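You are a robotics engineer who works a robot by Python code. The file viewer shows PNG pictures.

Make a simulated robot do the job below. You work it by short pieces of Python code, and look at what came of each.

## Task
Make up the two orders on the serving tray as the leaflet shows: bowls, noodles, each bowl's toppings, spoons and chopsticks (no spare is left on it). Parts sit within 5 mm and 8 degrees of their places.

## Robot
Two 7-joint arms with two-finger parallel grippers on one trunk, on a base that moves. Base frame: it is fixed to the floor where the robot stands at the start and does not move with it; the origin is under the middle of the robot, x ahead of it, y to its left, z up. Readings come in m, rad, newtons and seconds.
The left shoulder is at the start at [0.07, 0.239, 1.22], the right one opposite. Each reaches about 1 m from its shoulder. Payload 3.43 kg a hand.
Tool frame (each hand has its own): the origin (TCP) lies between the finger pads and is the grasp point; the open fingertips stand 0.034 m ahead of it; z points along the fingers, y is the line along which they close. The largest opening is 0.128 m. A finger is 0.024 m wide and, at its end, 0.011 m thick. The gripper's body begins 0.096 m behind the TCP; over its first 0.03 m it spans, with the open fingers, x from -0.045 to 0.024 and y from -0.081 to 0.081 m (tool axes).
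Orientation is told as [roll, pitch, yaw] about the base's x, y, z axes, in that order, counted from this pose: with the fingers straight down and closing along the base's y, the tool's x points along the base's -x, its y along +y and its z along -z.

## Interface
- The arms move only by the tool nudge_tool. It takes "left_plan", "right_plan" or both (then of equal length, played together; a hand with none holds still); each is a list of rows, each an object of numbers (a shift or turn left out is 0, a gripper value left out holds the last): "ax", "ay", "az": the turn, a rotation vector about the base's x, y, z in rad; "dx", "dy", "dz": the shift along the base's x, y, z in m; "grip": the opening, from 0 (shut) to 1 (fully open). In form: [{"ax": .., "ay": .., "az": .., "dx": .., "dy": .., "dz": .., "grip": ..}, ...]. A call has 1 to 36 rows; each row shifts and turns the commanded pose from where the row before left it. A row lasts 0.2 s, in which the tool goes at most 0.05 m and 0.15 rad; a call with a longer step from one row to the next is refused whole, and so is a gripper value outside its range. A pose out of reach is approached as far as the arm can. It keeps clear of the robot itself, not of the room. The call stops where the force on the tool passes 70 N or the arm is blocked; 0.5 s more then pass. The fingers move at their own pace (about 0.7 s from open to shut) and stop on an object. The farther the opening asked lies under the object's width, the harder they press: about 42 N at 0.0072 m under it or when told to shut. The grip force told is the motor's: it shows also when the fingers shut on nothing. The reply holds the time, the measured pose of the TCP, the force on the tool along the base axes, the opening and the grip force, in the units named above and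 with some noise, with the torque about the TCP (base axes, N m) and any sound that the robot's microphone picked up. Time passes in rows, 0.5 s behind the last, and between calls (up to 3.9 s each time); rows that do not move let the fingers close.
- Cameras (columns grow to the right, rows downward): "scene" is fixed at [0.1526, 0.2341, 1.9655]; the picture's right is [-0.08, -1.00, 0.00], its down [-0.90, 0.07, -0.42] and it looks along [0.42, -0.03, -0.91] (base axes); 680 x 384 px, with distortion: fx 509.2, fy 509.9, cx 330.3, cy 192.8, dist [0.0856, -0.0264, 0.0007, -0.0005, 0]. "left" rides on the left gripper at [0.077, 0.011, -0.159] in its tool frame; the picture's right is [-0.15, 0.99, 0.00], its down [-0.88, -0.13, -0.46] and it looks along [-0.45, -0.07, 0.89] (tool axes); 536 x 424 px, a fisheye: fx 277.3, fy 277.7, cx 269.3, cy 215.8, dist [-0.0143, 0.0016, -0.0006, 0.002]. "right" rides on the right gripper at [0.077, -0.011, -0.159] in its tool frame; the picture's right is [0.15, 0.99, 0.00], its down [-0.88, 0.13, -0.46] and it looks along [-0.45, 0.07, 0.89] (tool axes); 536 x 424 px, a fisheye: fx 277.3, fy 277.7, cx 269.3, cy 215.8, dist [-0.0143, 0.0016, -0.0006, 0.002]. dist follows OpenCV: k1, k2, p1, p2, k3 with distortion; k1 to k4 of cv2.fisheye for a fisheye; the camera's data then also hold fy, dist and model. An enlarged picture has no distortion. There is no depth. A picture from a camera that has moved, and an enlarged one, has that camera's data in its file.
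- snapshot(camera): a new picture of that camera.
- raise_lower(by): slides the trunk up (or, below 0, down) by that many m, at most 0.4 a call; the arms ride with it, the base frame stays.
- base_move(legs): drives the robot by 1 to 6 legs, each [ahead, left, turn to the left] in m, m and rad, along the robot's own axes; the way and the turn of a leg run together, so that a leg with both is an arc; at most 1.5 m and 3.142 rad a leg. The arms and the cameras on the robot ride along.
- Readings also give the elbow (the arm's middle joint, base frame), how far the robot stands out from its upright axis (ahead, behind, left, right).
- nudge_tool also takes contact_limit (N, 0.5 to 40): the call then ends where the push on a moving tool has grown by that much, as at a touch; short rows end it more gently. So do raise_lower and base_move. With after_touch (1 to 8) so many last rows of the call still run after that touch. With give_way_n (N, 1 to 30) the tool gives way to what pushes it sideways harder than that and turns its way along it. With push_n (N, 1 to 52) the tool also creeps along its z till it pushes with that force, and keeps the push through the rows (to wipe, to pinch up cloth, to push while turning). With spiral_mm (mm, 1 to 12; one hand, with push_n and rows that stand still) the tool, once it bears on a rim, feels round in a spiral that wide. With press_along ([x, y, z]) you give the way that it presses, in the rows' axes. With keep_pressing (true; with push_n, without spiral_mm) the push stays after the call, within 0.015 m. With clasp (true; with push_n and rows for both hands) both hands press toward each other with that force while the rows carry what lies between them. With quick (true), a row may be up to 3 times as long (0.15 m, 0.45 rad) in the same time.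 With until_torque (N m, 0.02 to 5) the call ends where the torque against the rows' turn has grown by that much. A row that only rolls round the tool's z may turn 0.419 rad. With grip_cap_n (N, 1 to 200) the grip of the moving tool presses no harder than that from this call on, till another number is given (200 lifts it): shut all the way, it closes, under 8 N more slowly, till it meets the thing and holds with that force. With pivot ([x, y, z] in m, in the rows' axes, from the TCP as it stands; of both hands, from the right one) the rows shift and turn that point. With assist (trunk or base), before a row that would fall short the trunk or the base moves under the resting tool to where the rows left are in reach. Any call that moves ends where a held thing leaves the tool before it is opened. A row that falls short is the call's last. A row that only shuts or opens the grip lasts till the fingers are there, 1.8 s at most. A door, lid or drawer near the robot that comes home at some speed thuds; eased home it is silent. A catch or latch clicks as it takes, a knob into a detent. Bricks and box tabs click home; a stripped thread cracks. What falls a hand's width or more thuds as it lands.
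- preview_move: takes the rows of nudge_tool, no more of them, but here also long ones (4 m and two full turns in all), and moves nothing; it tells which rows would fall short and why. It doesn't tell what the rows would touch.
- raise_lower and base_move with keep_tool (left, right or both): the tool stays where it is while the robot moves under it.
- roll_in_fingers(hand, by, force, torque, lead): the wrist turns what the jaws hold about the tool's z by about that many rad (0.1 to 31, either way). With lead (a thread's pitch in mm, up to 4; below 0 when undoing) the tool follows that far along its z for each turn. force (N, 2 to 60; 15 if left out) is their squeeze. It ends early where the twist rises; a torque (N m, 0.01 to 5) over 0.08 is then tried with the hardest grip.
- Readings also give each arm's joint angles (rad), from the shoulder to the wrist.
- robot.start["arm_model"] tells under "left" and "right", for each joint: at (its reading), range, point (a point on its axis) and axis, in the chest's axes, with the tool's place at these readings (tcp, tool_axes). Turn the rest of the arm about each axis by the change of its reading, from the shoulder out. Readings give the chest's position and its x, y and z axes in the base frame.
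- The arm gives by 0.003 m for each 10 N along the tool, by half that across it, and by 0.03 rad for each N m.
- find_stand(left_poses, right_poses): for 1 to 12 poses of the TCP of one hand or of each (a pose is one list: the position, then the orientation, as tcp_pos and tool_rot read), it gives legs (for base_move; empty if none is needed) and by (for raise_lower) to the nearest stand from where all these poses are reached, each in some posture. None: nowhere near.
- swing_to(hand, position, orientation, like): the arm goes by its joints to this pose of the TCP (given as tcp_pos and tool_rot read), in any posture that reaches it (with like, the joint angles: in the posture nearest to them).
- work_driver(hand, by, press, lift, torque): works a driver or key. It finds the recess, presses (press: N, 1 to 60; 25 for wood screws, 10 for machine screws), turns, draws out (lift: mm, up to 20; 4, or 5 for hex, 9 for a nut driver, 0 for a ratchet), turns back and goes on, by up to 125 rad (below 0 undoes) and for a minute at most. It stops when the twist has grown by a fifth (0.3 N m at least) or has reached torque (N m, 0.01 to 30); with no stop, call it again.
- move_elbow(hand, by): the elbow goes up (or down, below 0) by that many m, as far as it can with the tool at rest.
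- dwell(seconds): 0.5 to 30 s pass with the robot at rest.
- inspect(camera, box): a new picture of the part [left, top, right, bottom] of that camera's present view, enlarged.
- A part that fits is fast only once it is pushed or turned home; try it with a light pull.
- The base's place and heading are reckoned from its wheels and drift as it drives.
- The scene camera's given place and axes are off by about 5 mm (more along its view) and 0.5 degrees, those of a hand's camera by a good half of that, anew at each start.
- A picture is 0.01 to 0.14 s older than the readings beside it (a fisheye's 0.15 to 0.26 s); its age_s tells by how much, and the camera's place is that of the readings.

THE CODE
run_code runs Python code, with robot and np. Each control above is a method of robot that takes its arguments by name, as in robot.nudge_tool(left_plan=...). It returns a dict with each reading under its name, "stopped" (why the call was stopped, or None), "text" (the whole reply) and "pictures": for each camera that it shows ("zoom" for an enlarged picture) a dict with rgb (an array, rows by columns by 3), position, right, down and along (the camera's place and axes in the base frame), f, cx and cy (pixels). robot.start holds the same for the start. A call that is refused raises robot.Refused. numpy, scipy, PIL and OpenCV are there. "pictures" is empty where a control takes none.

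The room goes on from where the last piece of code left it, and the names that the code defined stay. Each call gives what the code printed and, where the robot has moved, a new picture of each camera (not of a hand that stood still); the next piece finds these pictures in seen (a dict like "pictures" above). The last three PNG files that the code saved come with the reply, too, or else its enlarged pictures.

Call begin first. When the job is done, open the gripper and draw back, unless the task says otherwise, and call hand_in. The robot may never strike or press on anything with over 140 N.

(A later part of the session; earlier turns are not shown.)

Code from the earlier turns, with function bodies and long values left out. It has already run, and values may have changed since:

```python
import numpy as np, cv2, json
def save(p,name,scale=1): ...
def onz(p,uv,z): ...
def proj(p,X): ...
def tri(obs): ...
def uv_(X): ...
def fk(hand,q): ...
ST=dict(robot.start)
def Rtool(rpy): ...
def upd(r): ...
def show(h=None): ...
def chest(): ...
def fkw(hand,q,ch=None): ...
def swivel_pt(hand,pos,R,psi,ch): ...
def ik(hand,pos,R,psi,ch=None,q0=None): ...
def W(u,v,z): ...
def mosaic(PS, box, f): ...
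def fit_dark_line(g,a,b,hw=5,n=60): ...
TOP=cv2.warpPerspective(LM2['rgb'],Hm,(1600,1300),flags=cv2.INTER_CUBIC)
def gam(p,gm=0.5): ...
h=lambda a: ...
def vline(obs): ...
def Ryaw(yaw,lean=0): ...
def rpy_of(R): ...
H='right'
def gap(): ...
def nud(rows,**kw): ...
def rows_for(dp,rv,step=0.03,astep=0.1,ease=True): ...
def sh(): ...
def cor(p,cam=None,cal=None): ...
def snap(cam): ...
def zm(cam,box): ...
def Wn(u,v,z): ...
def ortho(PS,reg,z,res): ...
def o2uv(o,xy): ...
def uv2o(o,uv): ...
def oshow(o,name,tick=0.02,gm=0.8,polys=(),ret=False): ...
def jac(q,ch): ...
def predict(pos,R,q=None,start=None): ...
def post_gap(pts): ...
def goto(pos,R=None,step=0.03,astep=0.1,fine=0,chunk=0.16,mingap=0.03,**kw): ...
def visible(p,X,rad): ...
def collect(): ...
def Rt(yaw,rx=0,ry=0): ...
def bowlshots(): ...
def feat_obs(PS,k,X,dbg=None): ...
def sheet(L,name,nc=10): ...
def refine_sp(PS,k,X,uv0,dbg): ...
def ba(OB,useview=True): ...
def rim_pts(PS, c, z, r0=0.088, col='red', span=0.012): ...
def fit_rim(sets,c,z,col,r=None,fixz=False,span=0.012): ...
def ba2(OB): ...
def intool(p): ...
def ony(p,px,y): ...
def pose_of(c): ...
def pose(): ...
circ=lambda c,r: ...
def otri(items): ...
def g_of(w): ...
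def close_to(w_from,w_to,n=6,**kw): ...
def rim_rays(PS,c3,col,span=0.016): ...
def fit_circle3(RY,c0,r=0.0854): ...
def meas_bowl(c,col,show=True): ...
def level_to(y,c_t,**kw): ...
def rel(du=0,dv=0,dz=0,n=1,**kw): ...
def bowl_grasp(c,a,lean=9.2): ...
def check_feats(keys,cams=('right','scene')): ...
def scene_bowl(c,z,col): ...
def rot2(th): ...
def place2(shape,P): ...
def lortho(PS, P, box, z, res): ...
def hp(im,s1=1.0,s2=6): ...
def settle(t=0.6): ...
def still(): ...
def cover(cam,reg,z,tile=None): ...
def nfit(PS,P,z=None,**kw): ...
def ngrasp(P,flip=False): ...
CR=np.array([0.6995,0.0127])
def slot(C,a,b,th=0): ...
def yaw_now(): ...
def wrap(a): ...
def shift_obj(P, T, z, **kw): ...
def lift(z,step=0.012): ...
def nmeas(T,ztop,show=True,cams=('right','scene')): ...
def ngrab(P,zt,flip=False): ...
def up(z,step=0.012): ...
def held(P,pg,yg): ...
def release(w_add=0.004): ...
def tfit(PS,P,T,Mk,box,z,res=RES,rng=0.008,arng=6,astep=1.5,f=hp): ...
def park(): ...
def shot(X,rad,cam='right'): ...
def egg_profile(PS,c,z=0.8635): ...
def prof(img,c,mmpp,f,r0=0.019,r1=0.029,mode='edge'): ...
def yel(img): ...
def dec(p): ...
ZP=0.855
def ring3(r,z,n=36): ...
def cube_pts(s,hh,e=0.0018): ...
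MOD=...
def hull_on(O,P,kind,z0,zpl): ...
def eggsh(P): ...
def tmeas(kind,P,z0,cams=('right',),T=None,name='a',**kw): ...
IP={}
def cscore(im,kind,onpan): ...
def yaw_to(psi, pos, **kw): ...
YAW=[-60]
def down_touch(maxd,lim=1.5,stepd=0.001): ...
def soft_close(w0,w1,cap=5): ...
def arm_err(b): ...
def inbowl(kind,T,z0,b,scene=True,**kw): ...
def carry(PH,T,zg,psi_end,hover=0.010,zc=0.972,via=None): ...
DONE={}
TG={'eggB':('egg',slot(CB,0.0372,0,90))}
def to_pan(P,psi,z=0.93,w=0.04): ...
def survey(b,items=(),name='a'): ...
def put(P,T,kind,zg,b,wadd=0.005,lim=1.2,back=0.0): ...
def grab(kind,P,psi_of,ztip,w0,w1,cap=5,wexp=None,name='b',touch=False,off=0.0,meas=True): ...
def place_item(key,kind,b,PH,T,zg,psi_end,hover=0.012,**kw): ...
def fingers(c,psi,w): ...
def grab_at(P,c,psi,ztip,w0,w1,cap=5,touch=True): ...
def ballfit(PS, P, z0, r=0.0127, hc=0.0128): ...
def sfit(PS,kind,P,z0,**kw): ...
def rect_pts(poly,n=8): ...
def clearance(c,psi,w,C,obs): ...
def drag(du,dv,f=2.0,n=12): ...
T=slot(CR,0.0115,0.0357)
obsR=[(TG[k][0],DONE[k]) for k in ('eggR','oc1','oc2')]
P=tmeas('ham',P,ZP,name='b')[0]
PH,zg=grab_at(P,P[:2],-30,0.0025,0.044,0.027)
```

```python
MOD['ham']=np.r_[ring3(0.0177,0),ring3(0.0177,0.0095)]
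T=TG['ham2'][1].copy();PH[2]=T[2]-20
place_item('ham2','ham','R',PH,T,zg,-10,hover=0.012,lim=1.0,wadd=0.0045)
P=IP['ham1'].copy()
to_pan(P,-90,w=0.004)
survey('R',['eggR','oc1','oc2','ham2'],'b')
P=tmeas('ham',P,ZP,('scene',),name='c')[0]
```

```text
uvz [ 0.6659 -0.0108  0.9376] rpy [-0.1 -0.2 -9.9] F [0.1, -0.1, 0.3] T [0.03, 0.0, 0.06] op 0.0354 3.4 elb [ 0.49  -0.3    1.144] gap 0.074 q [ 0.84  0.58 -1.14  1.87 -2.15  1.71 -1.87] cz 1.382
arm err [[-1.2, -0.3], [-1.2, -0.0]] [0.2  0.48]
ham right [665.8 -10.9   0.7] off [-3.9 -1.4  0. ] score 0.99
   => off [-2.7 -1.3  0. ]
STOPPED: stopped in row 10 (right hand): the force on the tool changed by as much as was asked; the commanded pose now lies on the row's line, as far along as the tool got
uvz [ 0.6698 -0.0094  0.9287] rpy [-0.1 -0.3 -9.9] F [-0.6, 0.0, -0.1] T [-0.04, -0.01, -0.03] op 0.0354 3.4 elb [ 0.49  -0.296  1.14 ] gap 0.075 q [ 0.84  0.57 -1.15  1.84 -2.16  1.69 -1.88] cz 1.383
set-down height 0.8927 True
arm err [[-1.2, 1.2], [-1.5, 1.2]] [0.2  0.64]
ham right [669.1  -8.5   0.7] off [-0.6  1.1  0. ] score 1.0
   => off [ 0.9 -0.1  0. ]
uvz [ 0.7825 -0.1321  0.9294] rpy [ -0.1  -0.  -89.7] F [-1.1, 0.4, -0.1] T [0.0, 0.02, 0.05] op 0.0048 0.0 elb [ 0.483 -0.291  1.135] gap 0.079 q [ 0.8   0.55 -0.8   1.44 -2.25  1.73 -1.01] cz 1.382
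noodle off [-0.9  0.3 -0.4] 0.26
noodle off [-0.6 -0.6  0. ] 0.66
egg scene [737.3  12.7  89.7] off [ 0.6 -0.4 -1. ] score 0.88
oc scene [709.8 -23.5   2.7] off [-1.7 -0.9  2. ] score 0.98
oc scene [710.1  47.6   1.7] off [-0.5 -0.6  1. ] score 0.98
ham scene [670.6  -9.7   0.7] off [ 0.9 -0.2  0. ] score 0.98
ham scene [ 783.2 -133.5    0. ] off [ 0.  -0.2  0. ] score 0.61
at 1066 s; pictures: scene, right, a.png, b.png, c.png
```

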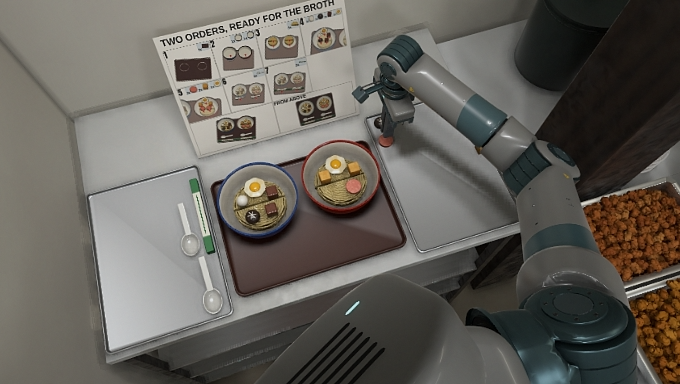

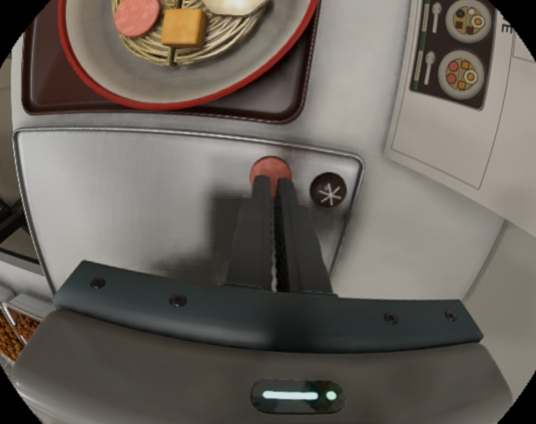

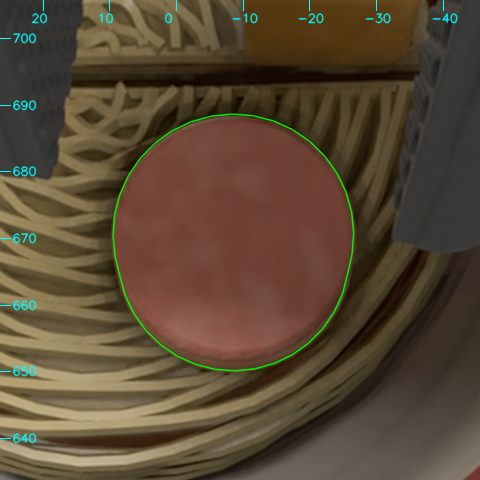

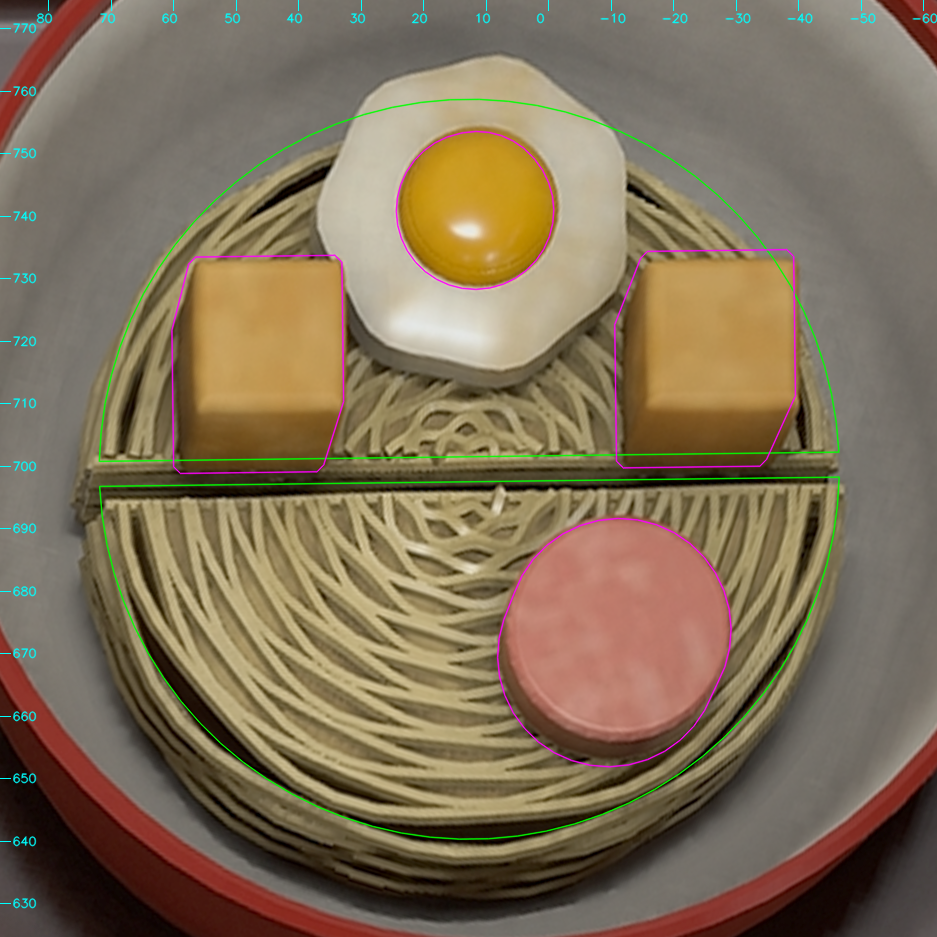

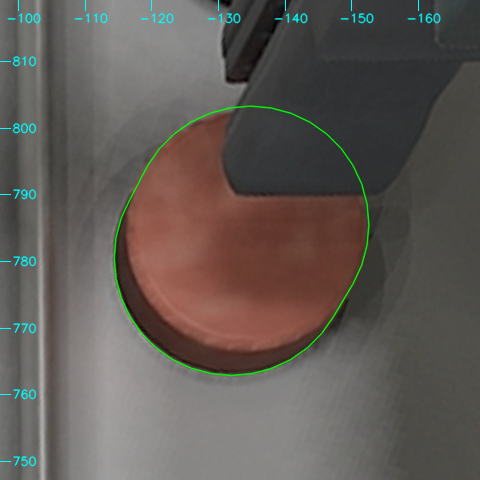

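```python
goto(W(0.783,-0.1335,0.908),Rt(-90),step=0.006,fine=1)
t=down_touch(0.016,1.0);sh();print('top',pose()[0][2]-0.034-0.8543)
drag(-0.015,-0.028)
p,R=pose();goto(np.r_[p[:2],0.922],R,step=0.008);nud([dict(grip=g_of(0.044))])
obs=obsR+[('ham',DONE['ham2'])];T=TG['ham1'][1].copy()
res=sorted([(round(clearance(place2([(0,off)],(T[0],T[1],psi+90))[0],psi,0.040,CR,obs)*1000,1),psi,round(off*1000)) for psi in range(-140,-30,3) for off in np.arange(-0.004,0.0041,0.001)],reverse=True);print(res[:6])
_,psi,off=res[0]
yaw_to(psi,W(0.768,-0.161,0.922))
P=tmeas('ham',(0.768,-0.161,0),ZP,name='b',rng=0.012)[0]
c=place2([(0,off/1000)],(P[0],P[1],psi+90))[0]
PH,zg=grab_at(P,c,psi,0.0025,0.044,0.027)
assert 0.032<ST[H+'_opening']<0.037
```

```text
STOPPED: stopped in row 13 (right hand): the force on the tool changed by as much as was asked; the commanded pose now lies on the row's line, as far along as the tool got
uvz [ 0.7826 -0.1332  0.8971] rpy [  0.3   0.3 -89.8] F [0.5, -0.5, 0.7] T [0.02, 0.0, 0.0] op 0.0048 0.1 elb [ 0.481 -0.287  1.125] gap 0.082 q [ 0.77  0.54 -0.82  1.39 -2.27  1.65 -1.03] cz 1.382
top 0.008769094156132473
uvz [ 0.768  -0.1605  0.8971] rpy [  0.3   0.3 -89.7] F [0.2, 0.4, 2.5] T [-0.04, 0.03, -0.01] op 0.0048 0.2 elb [ 0.464 -0.31   1.127] gap 0.063 q [ 0.74  0.61 -0.8   1.44 -2.25  1.64 -1.04] cz 1.382
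[(np.float64(5.7), -125, 0), (np.float64(5.6), -116, -4), (np.float64(5.5), -122, -1), (np.float64(5.4), -119, -3), (np.float64(5.4), -128, 1), (np.float64(5.2), -119, -2)]
ham right [ 766.9 -161.2    0. ] off [-1.1 -0.2  0. ] score 0.98
STOPPED: stopped in row 11 (right hand): the force on the tool changed by as much as was asked; the commanded pose now lies on the row's line, as far along as the tool got
uvz [ 0.7669 -0.1616  0.8872] rpy [   0.1   -0.4 -125. ] F [-0.5, 0.0, -0.3] T [0.02, -0.01, 0.0] op 0.0437 0.1 elb [ 0.456 -0.293  1.111] gap 0.083 q [ 0.69  0.56 -0.71  1.42 -2.33  1.69 -0.47] cz 1.383
uvz [ 0.7662 -0.1615  0.8906] rpy [   0.    -0.5 -124.9] F [-0.2, -0.5, -1.2] T [0.0, -0.03, 0.0] op 0.035 6.8 elb [ 0.459 -0.297  1.11 ] gap 0.081 q [ 0.7   0.56 -0.71  1.42 -2.33  1.7  -0.47] cz 1.383
uvz [ 0.766  -0.1618  0.9077] rpy [   0.2   -0.1 -125. ] F [-0.1, -0.2, -0.1] T [0.0, -0.01, 0.0] op 0.035 5.8 elb [ 0.461 -0.301  1.114] gap 0.076 q [ 0.7   0.57 -0.7   1.46 -2.31  1.72 -0.46] cz 1.383
at 1095 s; pictures: scene, right, b.png, c.png
```

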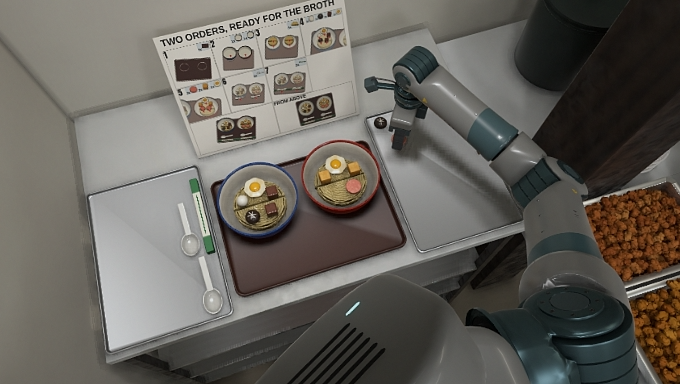

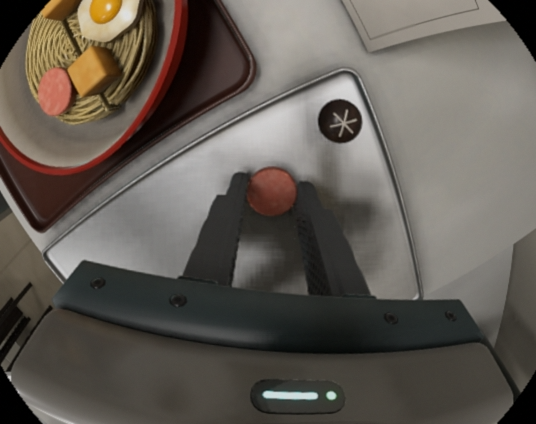

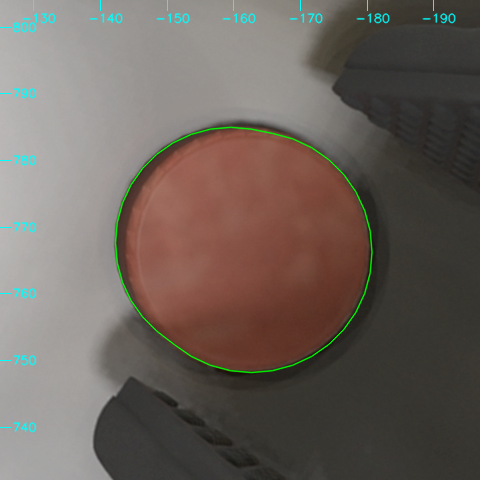

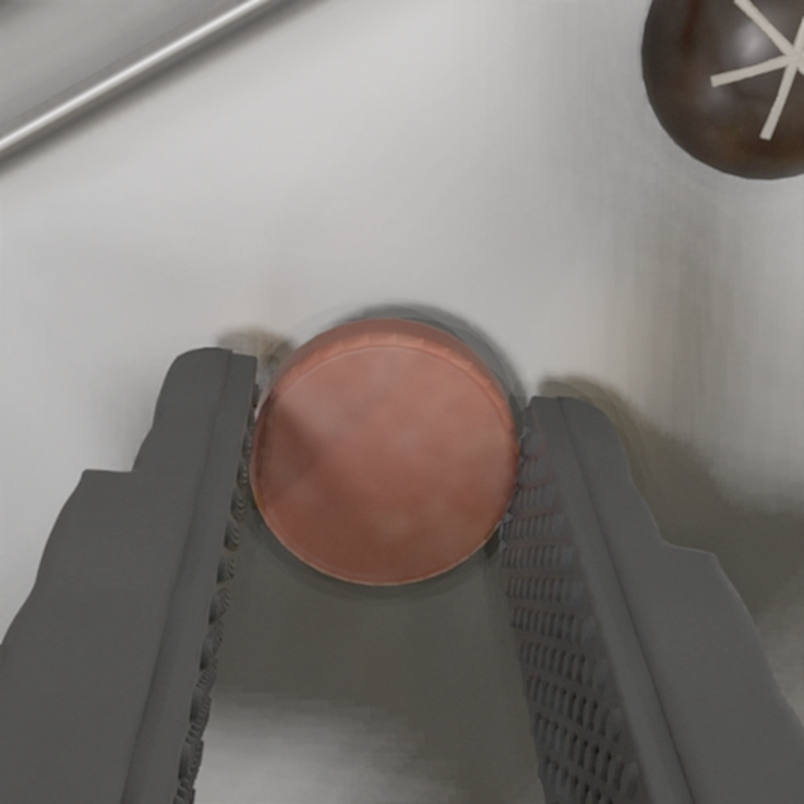

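```python
import inspect as _i
T=TG['ham1'][1].copy(); PH[2]=T[2]
carry(PH,T,zg,-125,hover=0.016)
P,q=inbowl('ham',T,ZP+pose()[0][2]-zg,'R',scene=False)
print(P,T)
```

```text
uvz [0.6677 0.0325 0.9408] rpy [  -0.3   -0.4 -125. ] F [0.1, 0.1, -0.8] T [0.03, 0.03, 0.0] op 0.035 6.6 elb [ 0.514 -0.264  1.148] gap 0.105 q [ 0.9   0.5  -1.2   1.82 -2.13  1.72  0.21] cz 1.383
arm err [[-1.5, -1.5], [-2.1, -1.8]] [0.31 0.2 ]
ham right [668.2  33.2   0.7] off [-0.9 -1.1  0. ] score 0.99
   => off [0.6 0.5 0. ]
[0.6697 0.0347 0.72  ] [0.6691 0.0342 0.72  ]
at 1104 s; pictures: scene, right, a.png
```

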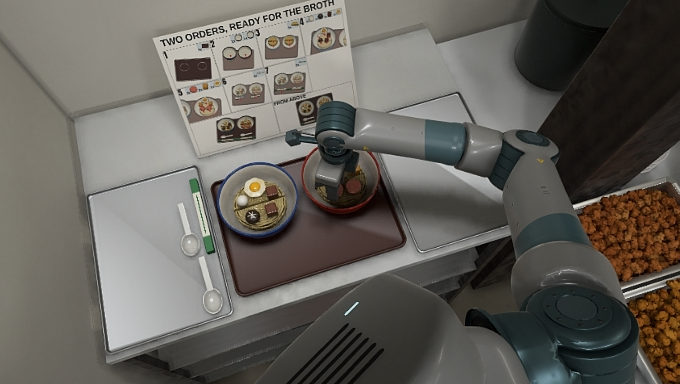

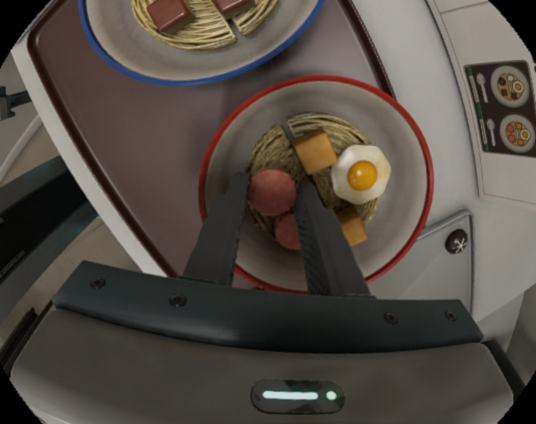

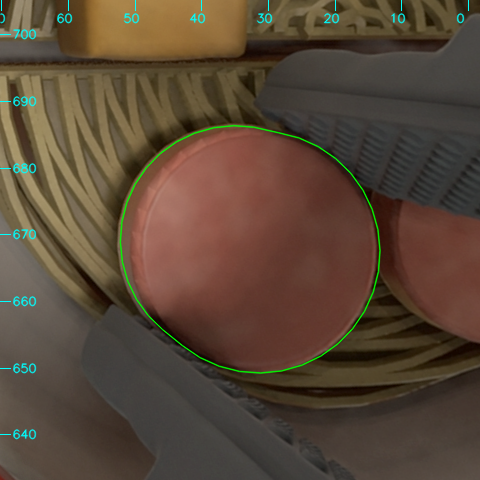

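```python
rel(0,0,-0.003,3,contact_limit=1.0);still()
DONE['ham1']=put(P,T,'ham',zg,'R',wadd=0.0045,lim=1.0)
yaw_to(-60,W(0.58,-0.10,0.975));still();sh()
survey('R',['eggR','oc1','oc2','ham2','ham1'])
```

```text
STOPPED: stopped in row 11 (right hand): the force on the tool changed by as much as was asked; the commanded pose now lies on the row's line, as far along as the tool got
uvz [0.6684 0.034  0.9271] rpy [  -0.4   -0.3 -124.9] F [-0.9, 0.2, 0.1] T [0.03, 0.03, 0.02] op 0.035 6.3 elb [ 0.507 -0.264  1.141] gap 0.106 q [ 0.88  0.49 -1.21  1.8  -2.15  1.69  0.2 ] cz 1.383
set-down height 0.8911 True
arm err [[-0.3, -1.5], [-0.9, -1.5]] [0.33 0.32]
ham right [668.2  32.9   0.7] off [-0.9 -1.4  0. ] score 1.0
   => off [-0.3  0.2  0. ]
uvz [ 0.5808 -0.0992  0.9751] rpy [ -0.3   0.4 -60.3] F [-0.5, 0.6, 0.0] T [-0.02, -0.02, 0.01] op 0.0389 0.0 elb [ 0.415 -0.388  1.165] gap 0.029 q [ 0.72  0.84 -1.    2.19 -2.07  1.76 -0.96] cz 1.382
noodle off [-0.9  0.3 -0.4] 0.26
noodle off [-0.6 -0.6  0. ] 0.46
egg scene [737.3  12.7  89.7] off [ 0.6 -0.4 -1. ] score 0.88
oc scene [709.6 -23.5   2.7] off [-1.8 -0.9  2. ] score 0.98
oc scene [710.1  47.6   1.7] off [-0.5 -0.6  1. ] score 0.98
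ham scene [670.6  -9.7   0.7] off [ 0.9 -0.2  0. ] score 0.98
ham scene [669.1  34.7   0.7] off [0.  0.5 0. ] score 0.97
at 1122 s; pictures: scene, right, a.png
```

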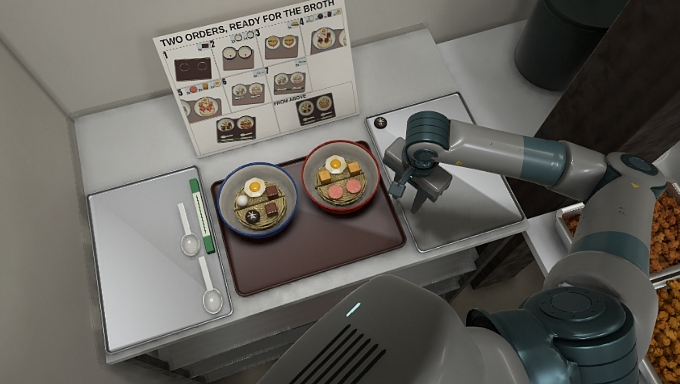

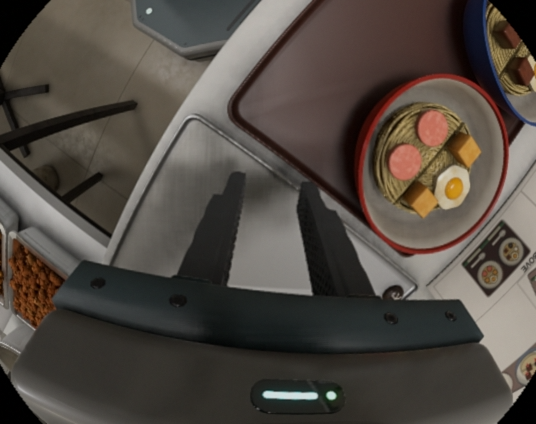

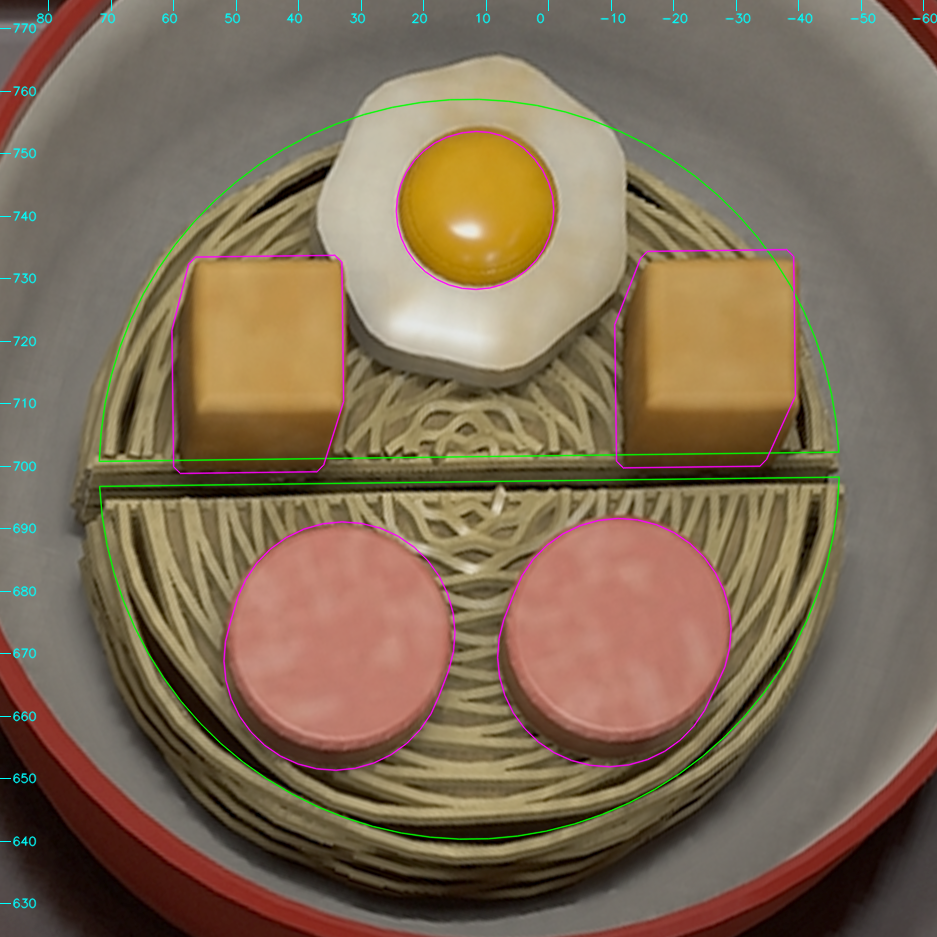

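```python
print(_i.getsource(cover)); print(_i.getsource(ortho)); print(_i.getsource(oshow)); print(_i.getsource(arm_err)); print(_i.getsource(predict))
print(type(TOP), getattr(TOP,'shape',None))
save(TOP if isinstance(TOP,np.ndarray) else TOP['rgb'],'b.png')
reg=(0.47,0.83,0.30,0.44)
PSL=cover('scene',reg,0.87)
oshow(ortho(PSL,reg,0.868,0.00033),'a',0.01)
```

```text
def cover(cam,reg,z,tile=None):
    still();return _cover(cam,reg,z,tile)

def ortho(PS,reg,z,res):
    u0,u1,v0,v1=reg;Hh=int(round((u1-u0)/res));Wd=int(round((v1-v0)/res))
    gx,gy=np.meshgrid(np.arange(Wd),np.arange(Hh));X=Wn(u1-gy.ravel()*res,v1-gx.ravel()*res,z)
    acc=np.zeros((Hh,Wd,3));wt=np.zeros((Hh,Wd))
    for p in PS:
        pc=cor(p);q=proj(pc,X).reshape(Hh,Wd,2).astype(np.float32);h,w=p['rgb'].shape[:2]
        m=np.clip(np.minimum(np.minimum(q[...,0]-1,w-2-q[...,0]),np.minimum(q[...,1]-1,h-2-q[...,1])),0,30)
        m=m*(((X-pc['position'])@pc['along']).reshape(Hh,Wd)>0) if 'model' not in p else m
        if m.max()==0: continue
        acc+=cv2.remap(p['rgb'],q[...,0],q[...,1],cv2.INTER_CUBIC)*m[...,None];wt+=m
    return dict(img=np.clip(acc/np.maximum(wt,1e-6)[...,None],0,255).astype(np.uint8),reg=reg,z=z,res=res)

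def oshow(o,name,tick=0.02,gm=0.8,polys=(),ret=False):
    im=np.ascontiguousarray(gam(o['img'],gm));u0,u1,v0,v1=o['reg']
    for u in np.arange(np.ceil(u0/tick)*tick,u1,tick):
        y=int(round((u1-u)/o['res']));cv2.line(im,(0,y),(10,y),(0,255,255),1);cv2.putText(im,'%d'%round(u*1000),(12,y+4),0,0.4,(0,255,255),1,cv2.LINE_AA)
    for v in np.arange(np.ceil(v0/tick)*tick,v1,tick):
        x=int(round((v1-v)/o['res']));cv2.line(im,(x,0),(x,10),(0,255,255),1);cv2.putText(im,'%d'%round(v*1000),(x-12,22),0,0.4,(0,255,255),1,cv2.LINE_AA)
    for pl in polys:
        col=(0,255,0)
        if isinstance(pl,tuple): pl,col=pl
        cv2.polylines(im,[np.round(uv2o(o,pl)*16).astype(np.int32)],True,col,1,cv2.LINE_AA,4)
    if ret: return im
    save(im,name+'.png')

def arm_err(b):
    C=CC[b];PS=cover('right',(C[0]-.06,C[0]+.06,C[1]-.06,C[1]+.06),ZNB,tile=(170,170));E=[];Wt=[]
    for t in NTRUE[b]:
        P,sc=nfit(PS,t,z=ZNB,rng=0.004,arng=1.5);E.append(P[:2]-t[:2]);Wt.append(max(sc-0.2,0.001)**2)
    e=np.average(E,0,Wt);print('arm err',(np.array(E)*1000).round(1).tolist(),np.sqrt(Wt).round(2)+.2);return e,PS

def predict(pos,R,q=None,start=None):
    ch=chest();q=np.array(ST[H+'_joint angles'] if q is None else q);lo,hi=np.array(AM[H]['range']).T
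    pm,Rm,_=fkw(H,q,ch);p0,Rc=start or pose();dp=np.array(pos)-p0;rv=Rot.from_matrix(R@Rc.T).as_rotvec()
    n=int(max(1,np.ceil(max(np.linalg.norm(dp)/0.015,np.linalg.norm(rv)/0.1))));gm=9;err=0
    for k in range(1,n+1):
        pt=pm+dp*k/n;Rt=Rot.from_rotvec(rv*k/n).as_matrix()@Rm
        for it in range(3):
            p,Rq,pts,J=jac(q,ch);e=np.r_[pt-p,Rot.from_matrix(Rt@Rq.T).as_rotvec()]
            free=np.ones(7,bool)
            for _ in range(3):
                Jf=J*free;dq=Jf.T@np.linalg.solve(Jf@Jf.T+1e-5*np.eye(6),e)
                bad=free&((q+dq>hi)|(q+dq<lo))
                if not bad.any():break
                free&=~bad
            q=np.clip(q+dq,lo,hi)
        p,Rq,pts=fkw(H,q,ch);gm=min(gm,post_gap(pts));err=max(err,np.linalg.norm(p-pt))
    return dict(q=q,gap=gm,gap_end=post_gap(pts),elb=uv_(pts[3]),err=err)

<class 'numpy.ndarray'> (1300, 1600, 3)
at 1122 s; pictures: b.png, a.png
```

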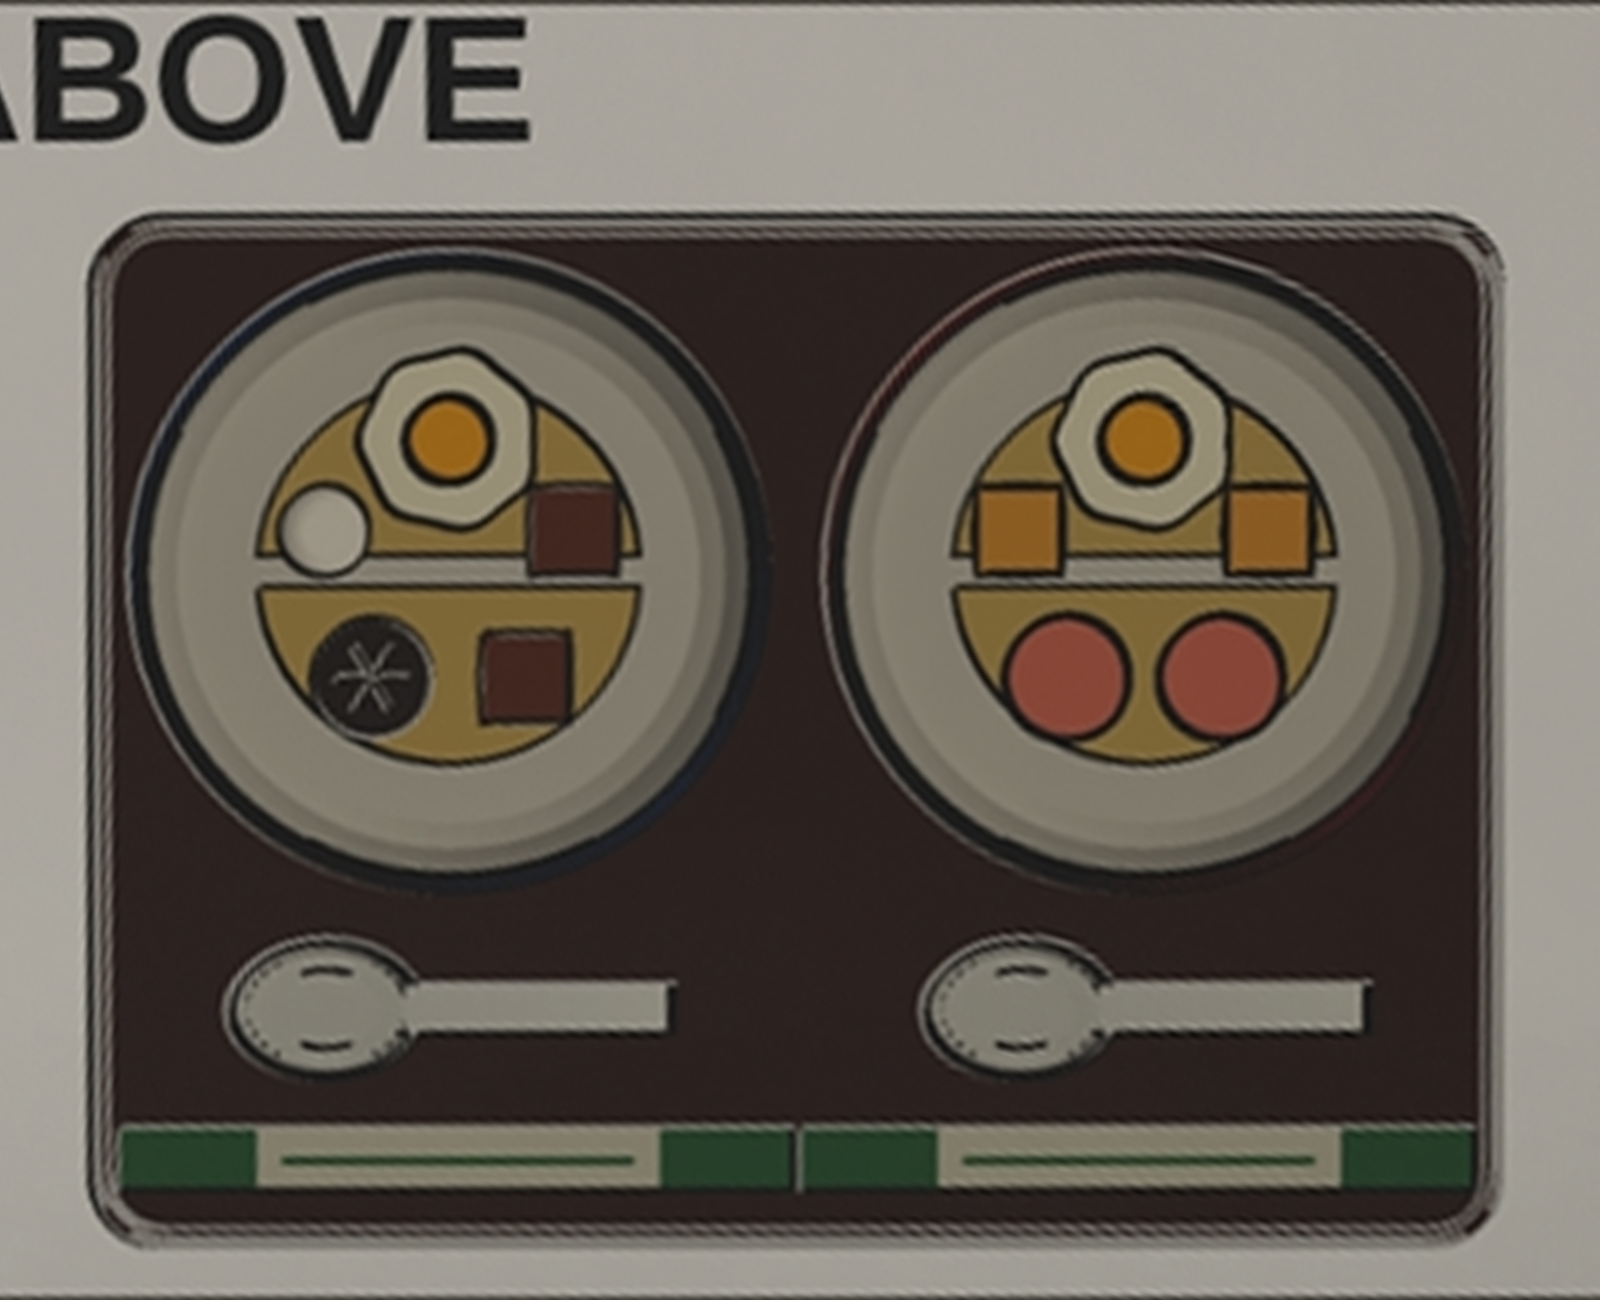

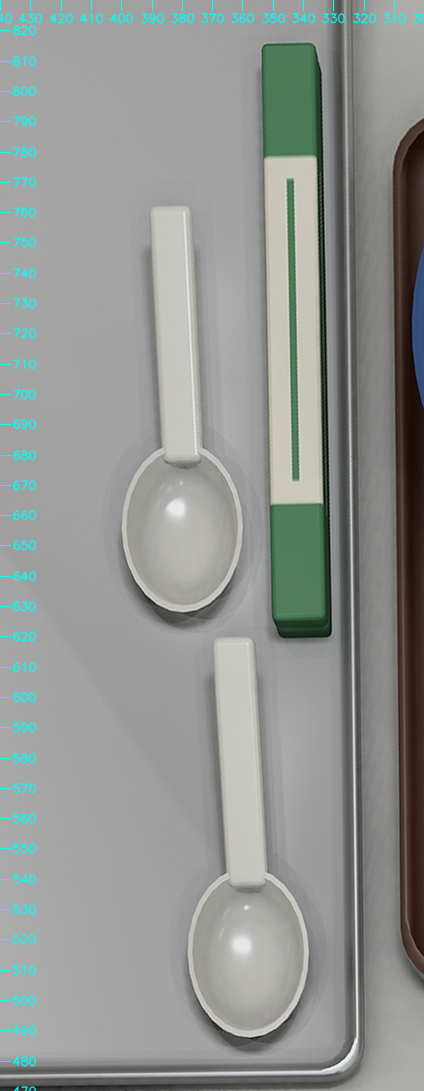

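```python
p=zm('right',[140,130,420,320]);pc=cor(p);p0,R0=pose()
ys=np.arange(-0.065,0.065,0.00015);zs=np.arange(0.045,-0.10,-0.00015)
Y,Z=np.meshgrid(ys,zs)
```

```text
at 1122 s; pictures: 2267_zoom.png
```

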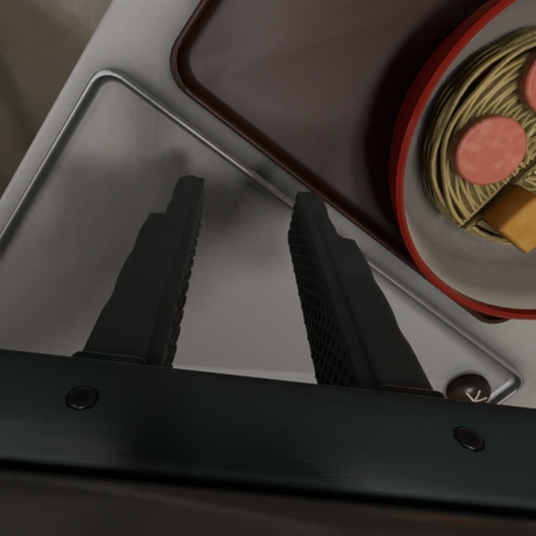

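```python
ys=np.arange(-0.06,0.06,0.0002);zs=np.arange(0.045,-0.10,-0.0002)
Y,Z=np.meshgrid(ys,zs)
X=p0+np.c_[np.full(Y.size,0.012),Y.ravel(),Z.ravel()]@R0.T
q=proj(pc,X).reshape(*Y.shape,2).astype(np.float32)
im=np.ascontiguousarray(gam(cv2.remap(p['rgb'],q[...,0],q[...,1],cv2.INTER_CUBIC),0.5))
for z in range(0,140,10):
    y=int((0.045-(0.034-z/1000))/0.0002);cv2.line(im,(0,y),(15,y),(0,255,255),1);cv2.putText(im,str(z),(17,y+4),0,0.4,(0,255,255),1)
w=ST['right_opening']
for t in (0,0.010,0.015,0.020,0.025):
    for s in(1,-1):
        x=int((s*(w/2+t)+0.06)/0.0002);im[::6,x]=(255,0,255)
save(im,'a.png')
for pos,yw in [(W(0.62,0.20,0.98),-20),(W(0.56,0.36,0.95),1.6),(W(0.70,0.38,0.95),1.6)]:
    print(predict(pos,Rt(yw)))
```

```text
{'q': array([ 0.8642,  0.1245, -1.1629,  1.7916, -2.234 ,  1.9413, -0.5709]), 'gap': np.float64(0.029254802006820887), 'gap_end': np.float64(0.2577254818437567), 'elb': array([ 0.5323, -0.1123,  1.1143]), 'err': np.float64(1.9273928255403324e-11)}
{'q': array([ 0.861 , -0.2058, -1.3361,  1.509 , -2.3112,  1.8394, -0.8127]), 'gap': np.float64(0.02965322481152416), 'gap_end': np.float64(0.3711748402441522), 'elb': array([0.5164, 0.0299, 1.1196]), 'err': np.float64(4.4506430768564756e-11)}
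{'q': array([ 1.0305, -0.3258, -1.2594,  0.9544, -2.2599,  1.6333, -1.1619]), 'gap': np.float64(0.0290249814637127), 'gap_end': np.float64(0.38609107076788013), 'elb': array([0.543 , 0.0776, 1.188 ]), 'err': np.float64(1.3717559645591975e-09)}
at 1122 s; pictures: a.png
```

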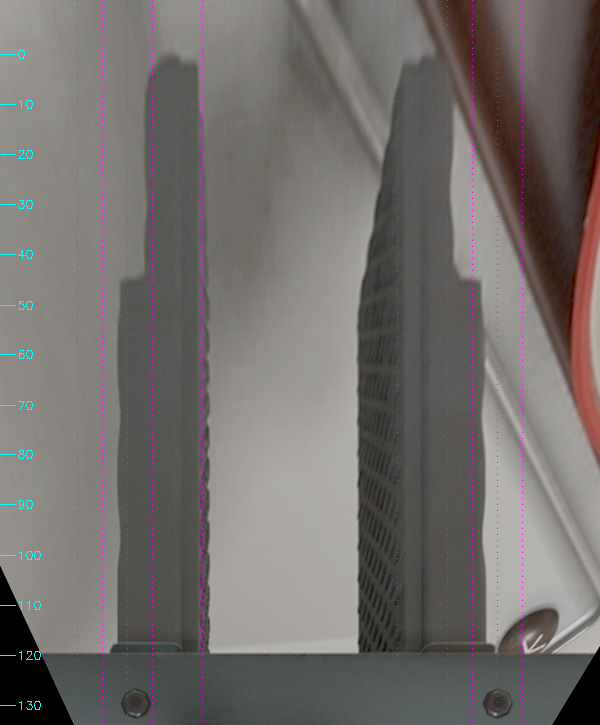

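```python
nud([dict(grip=g_of(0.026))])
yaw_to(-30,W(0.58,0.08,0.975));yaw_to(1.6,W(0.60,0.33,0.97));still();sh()
reg=(0.47,0.83,0.31,0.42)
PA=cover('right',reg,0.87)
oshow(ortho(PA,reg,0.868,0.00033),'a',0.01)
```

```text
uvz [0.5991 0.3293 0.97  ] rpy [0.8 1.2 1.6] F [-0.6, -0.6, -0.2] T [0.0, 0.04, 0.01] op 0.0265 0.0 elb [ 0.573 -0.008  1.185] gap 0.343 q [ 1.08 -0.1  -1.48  1.53 -2.05  1.67 -0.75] cz 1.381
at 1131 s; pictures: scene, right, a.png
```

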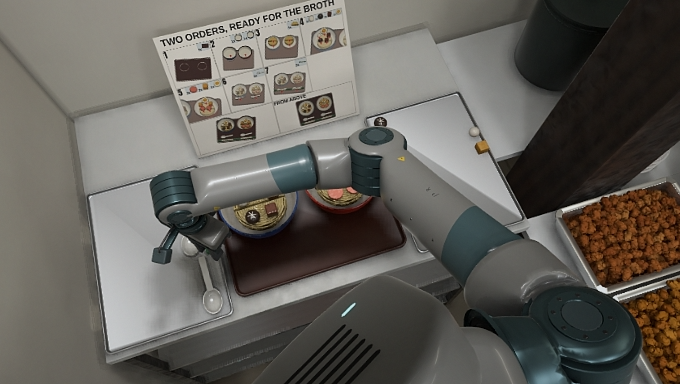

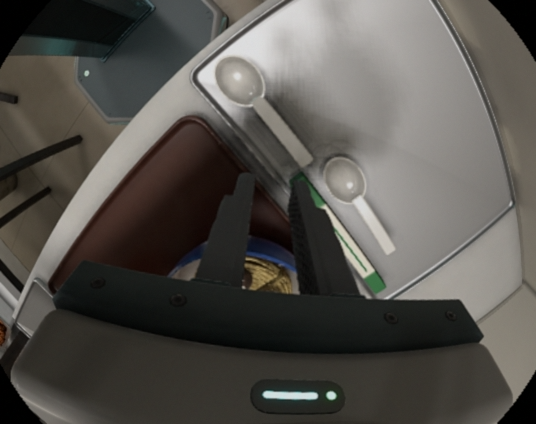

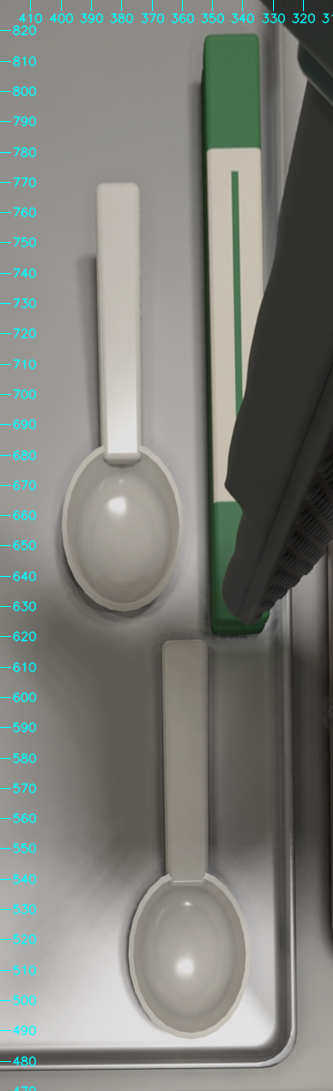

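```python
import types,dis
def used_globals(f):
    s=set()
    def rec(c):
        for ins in dis.get_instructions(c):
            if ins.opname in('LOAD_GLOBAL','LOAD_NAME'): s.add(ins.argval)
        for k in c.co_consts:
            if isinstance(k,types.CodeType): rec(k)
    rec(f.__code__);return s
mine={'p','pc','p0','R0','ys','zs','X','Y','Z','q','im','w','t','s','x','y','z','n','pos','yw','reg','T','P','PSL','PA'}
for nme,f in list(globals().items()):
    if isinstance(f,types.FunctionType) and f.__globals__ is globals():
        k=used_globals(f)&mine
        if k: print(nme,k)
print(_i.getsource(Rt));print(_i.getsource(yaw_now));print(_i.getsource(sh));print({k:v for k,v in ST.items() if 'rot' in k or 'tcp' in k})
```

```text
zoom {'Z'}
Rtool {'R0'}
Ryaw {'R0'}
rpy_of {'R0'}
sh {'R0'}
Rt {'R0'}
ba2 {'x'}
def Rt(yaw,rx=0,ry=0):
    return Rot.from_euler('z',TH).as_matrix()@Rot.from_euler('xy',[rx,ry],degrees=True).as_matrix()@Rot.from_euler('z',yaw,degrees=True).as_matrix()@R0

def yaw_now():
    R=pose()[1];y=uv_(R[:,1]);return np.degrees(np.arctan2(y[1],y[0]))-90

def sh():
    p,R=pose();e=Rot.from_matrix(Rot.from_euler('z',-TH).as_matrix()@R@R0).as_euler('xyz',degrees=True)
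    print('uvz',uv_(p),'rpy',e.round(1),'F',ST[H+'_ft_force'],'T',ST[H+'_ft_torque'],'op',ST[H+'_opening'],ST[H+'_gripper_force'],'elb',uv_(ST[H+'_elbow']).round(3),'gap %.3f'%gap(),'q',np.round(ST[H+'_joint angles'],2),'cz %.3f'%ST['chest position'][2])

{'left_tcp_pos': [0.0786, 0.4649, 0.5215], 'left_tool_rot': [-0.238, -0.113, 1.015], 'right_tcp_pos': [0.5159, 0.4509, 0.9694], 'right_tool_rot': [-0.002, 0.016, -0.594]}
at 1131 s; pictures: none, as the robot has not moved
```

```python
R0=np.diag([-1.,1.,-1.]);sh();YAW[0]=yaw_now();print(YAW)
yaw_to(1.6,W(0.60,0.345,0.965),fine=1);still();sh()
PA=cover('right',(0.47,0.66,0.32,0.40),0.87)
oshow(ortho(PA,(0.47,0.66,0.32,0.40),0.868,0.0002),'a',0.01)
```

```text
uvz [0.5991 0.3293 0.97  ] rpy [ -0.2   0.9 -46.5] F [-0.6, -0.6, -0.2] T [0.0, 0.04, 0.01] op 0.0265 0.0 elb [ 0.573 -0.008  1.185] gap 0.343 q [ 1.08 -0.1  -1.48  1.53 -2.05  1.67 -0.75] cz 1.381
[np.float64(-46.45045768951629)]
uvz [0.6008 0.3448 0.9658] rpy [-0.2 -0.1  1.6] F [0.4, -0.2, -0.1] T [0.0, -0.04, 0.0] op 0.0265 0.1 elb [0.585 0.003 1.219] gap 0.352 q [ 1.17 -0.14 -1.6   1.48 -1.97  1.57 -1.55] cz 1.384
at 1135 s; pictures: scene, right, a.png
```

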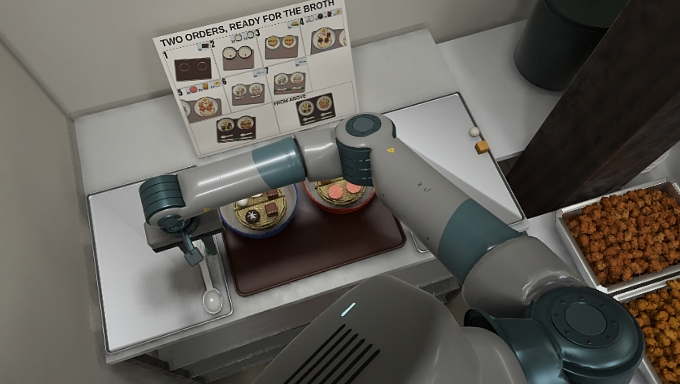

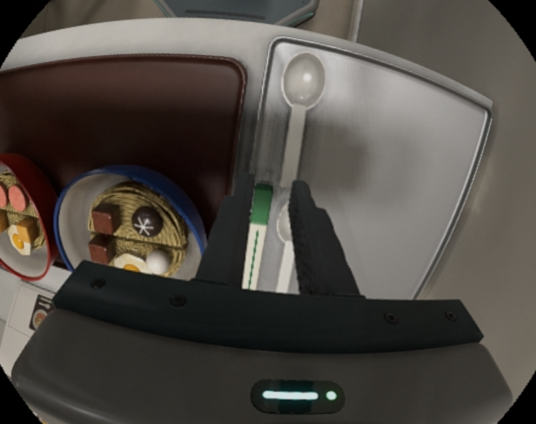

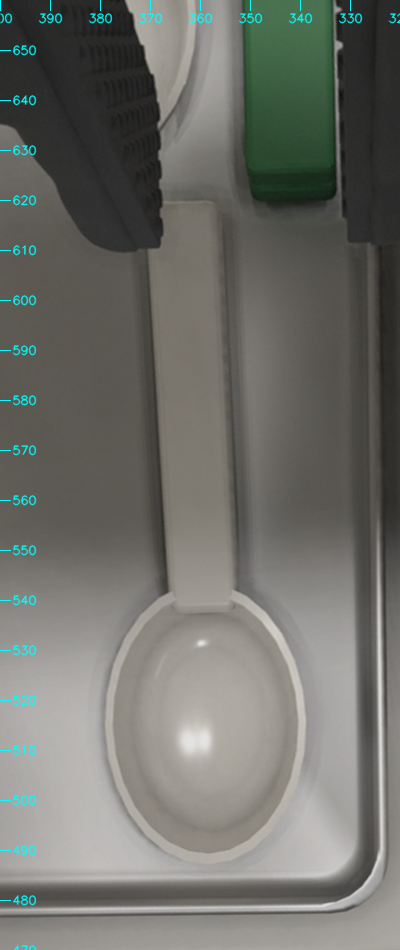

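```python
from scipy import ndimage as ndi, optimize as opt
SPA,SPB,SPH=0.0272,0.0198,0.0155
def spoon_model():
    a=np.radians(np.linspace(30,330,60));E=np.c_[SPA*np.cos(a),SPB*np.sin(a),np.full(60,SPH)]
    N=np.c_[np.cos(a)/SPA,np.sin(a)/SPB];N/=np.linalg.norm(N,axis=1)[:,None]
    xs=np.linspace(0.031,0.095,20);hz=lambda x:0.0150+(x-0.024)*(0.0310-0.0150)/0.073
    pts=[E];ns=[N]
    for s in(1,-1):
        pts.append(np.c_[xs,np.full(20,s*0.0065),hz(xs)]);ns.append(np.tile([0,s],(20,1)))
    pts.append(np.c_[np.full(5,0.097),np.linspace(-.005,.005,5),np.full(5,hz(0.097))]);ns.append(np.tile([1,0],(5,1)))
    return np.vstack(pts),np.vstack(ns)
def on_plane(O,M,P,z0,zp):
    xy=place2(M[:,:2],P);k=(O[2]-zp)/(O[2]-(z0+M[:,2]));return O[:2]+(xy-O[:2])*k[:,None]
def edge_fit(PS,M,N,P,z0,zp,reg,rng=0.004,arng=3,res=0.0002,signed=True,sig=1.2):
    o=ortho(PS,reg,zp,res);O=uv_(cor(PS[0])['position']);g=np.log(o['img'].astype(float)+8)
    g=np.stack([ndi.gaussian_filter(g[...,c],sig) for c in range(3)],-1)
    def sc(Q):
        xy=on_plane(O,M,Q,z0,zp);n=N@rot2(Q[2]).T*0.0004
        a=uv2o(o,xy-n);b=uv2o(o,xy+n)
        d=np.stack([ndi.map_coordinates(g[...,c],[a[:,1],a[:,0]],order=1,mode='nearest')-ndi.map_coordinates(g[...,c],[b[:,1],b[:,0]],order=1,mode='nearest') for c in range(3)],-1)
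        d=d.mean(1) if signed else np.linalg.norm(d,axis=1)/1.7
        return np.mean(np.tanh(d/0.25))
    best=max(((sc(Q),tuple(Q)) for Q in [np.array(P)+[du,dv,da] for du in np.arange(-rng,rng+1e-6,0.0007) for dv in np.arange(-rng,rng+1e-6,0.0007) for da in np.arange(-arng,arng+.01,0.75)]))
    S=np.array([1e-3,1e-3,1]);b=np.array(best[1])
    r=opt.minimize(lambda x:-sc(b+x*S),np.zeros(3),method='Nelder-Mead',options=dict(initial_simplex=np.vstack([np.zeros(3),0.4*np.eye(3)]),xatol=0.02))
    Q=b+r.x*S;return Q,round(-r.fun,2),o,on_plane(O,M,Q,z0,zp)
def dots(o,xy,col=(255,0,255)):
    im=oshow(o,'',0.01,ret=True)
    for a in uv2o(o,xy): cv2.circle(im,(int(round(a[0]*16)),int(round(a[1]*16))),14,col,-1,cv2.LINE_AA,4)
    return im
def bbox(M,P,m=0.012):
    xy=place2(M[:,:2],P);return (xy[:,0].min()-m,xy[:,0].max()+m,xy[:,1].min()-m,xy[:,1].max()+m)
def spoon_meas(P,z0,cam,**kw):
    M,N=spoon_model();reg=bbox(M,P,0.016)
    PS=cover(cam,reg,z0+0.02) if isinstance(cam,str) else cam
    Q,s,o,xy=edge_fit(PS,M,N,P,z0,z0+SPH,reg,**kw);print('spoon',PS[0]['cam'],(Q*[1000,1000,1]).round(1),'off',((Q-P)*[1000,1000,1]).round(1),s)
    return Q,dots(o,xy)
S2,i1=spoon_meas([0.5155,0.3584,1.6],0.8543,PA)
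S2s,i2=spoon_meas([0.5155,0.3584,1.6],0.8543,PSL)
S1s,i3=spoon_meas([0.6557,0.3799,1.6],0.8543,PSL)
save(np.hstack([i1,i2,i3[:i1.shape[0]]]),'a.png')
```

```text
spoon right [515.3 358.8   1.7] off [-0.2  0.4  0.1] 0.58
spoon scene [515.2 358.    1.4] off [-0.3 -0.4 -0.2] 0.81
spoon scene [655.2 379.7   0.7] off [-0.5 -0.2 -0.9] 0.75
at 1135 s; pictures: a.png
```

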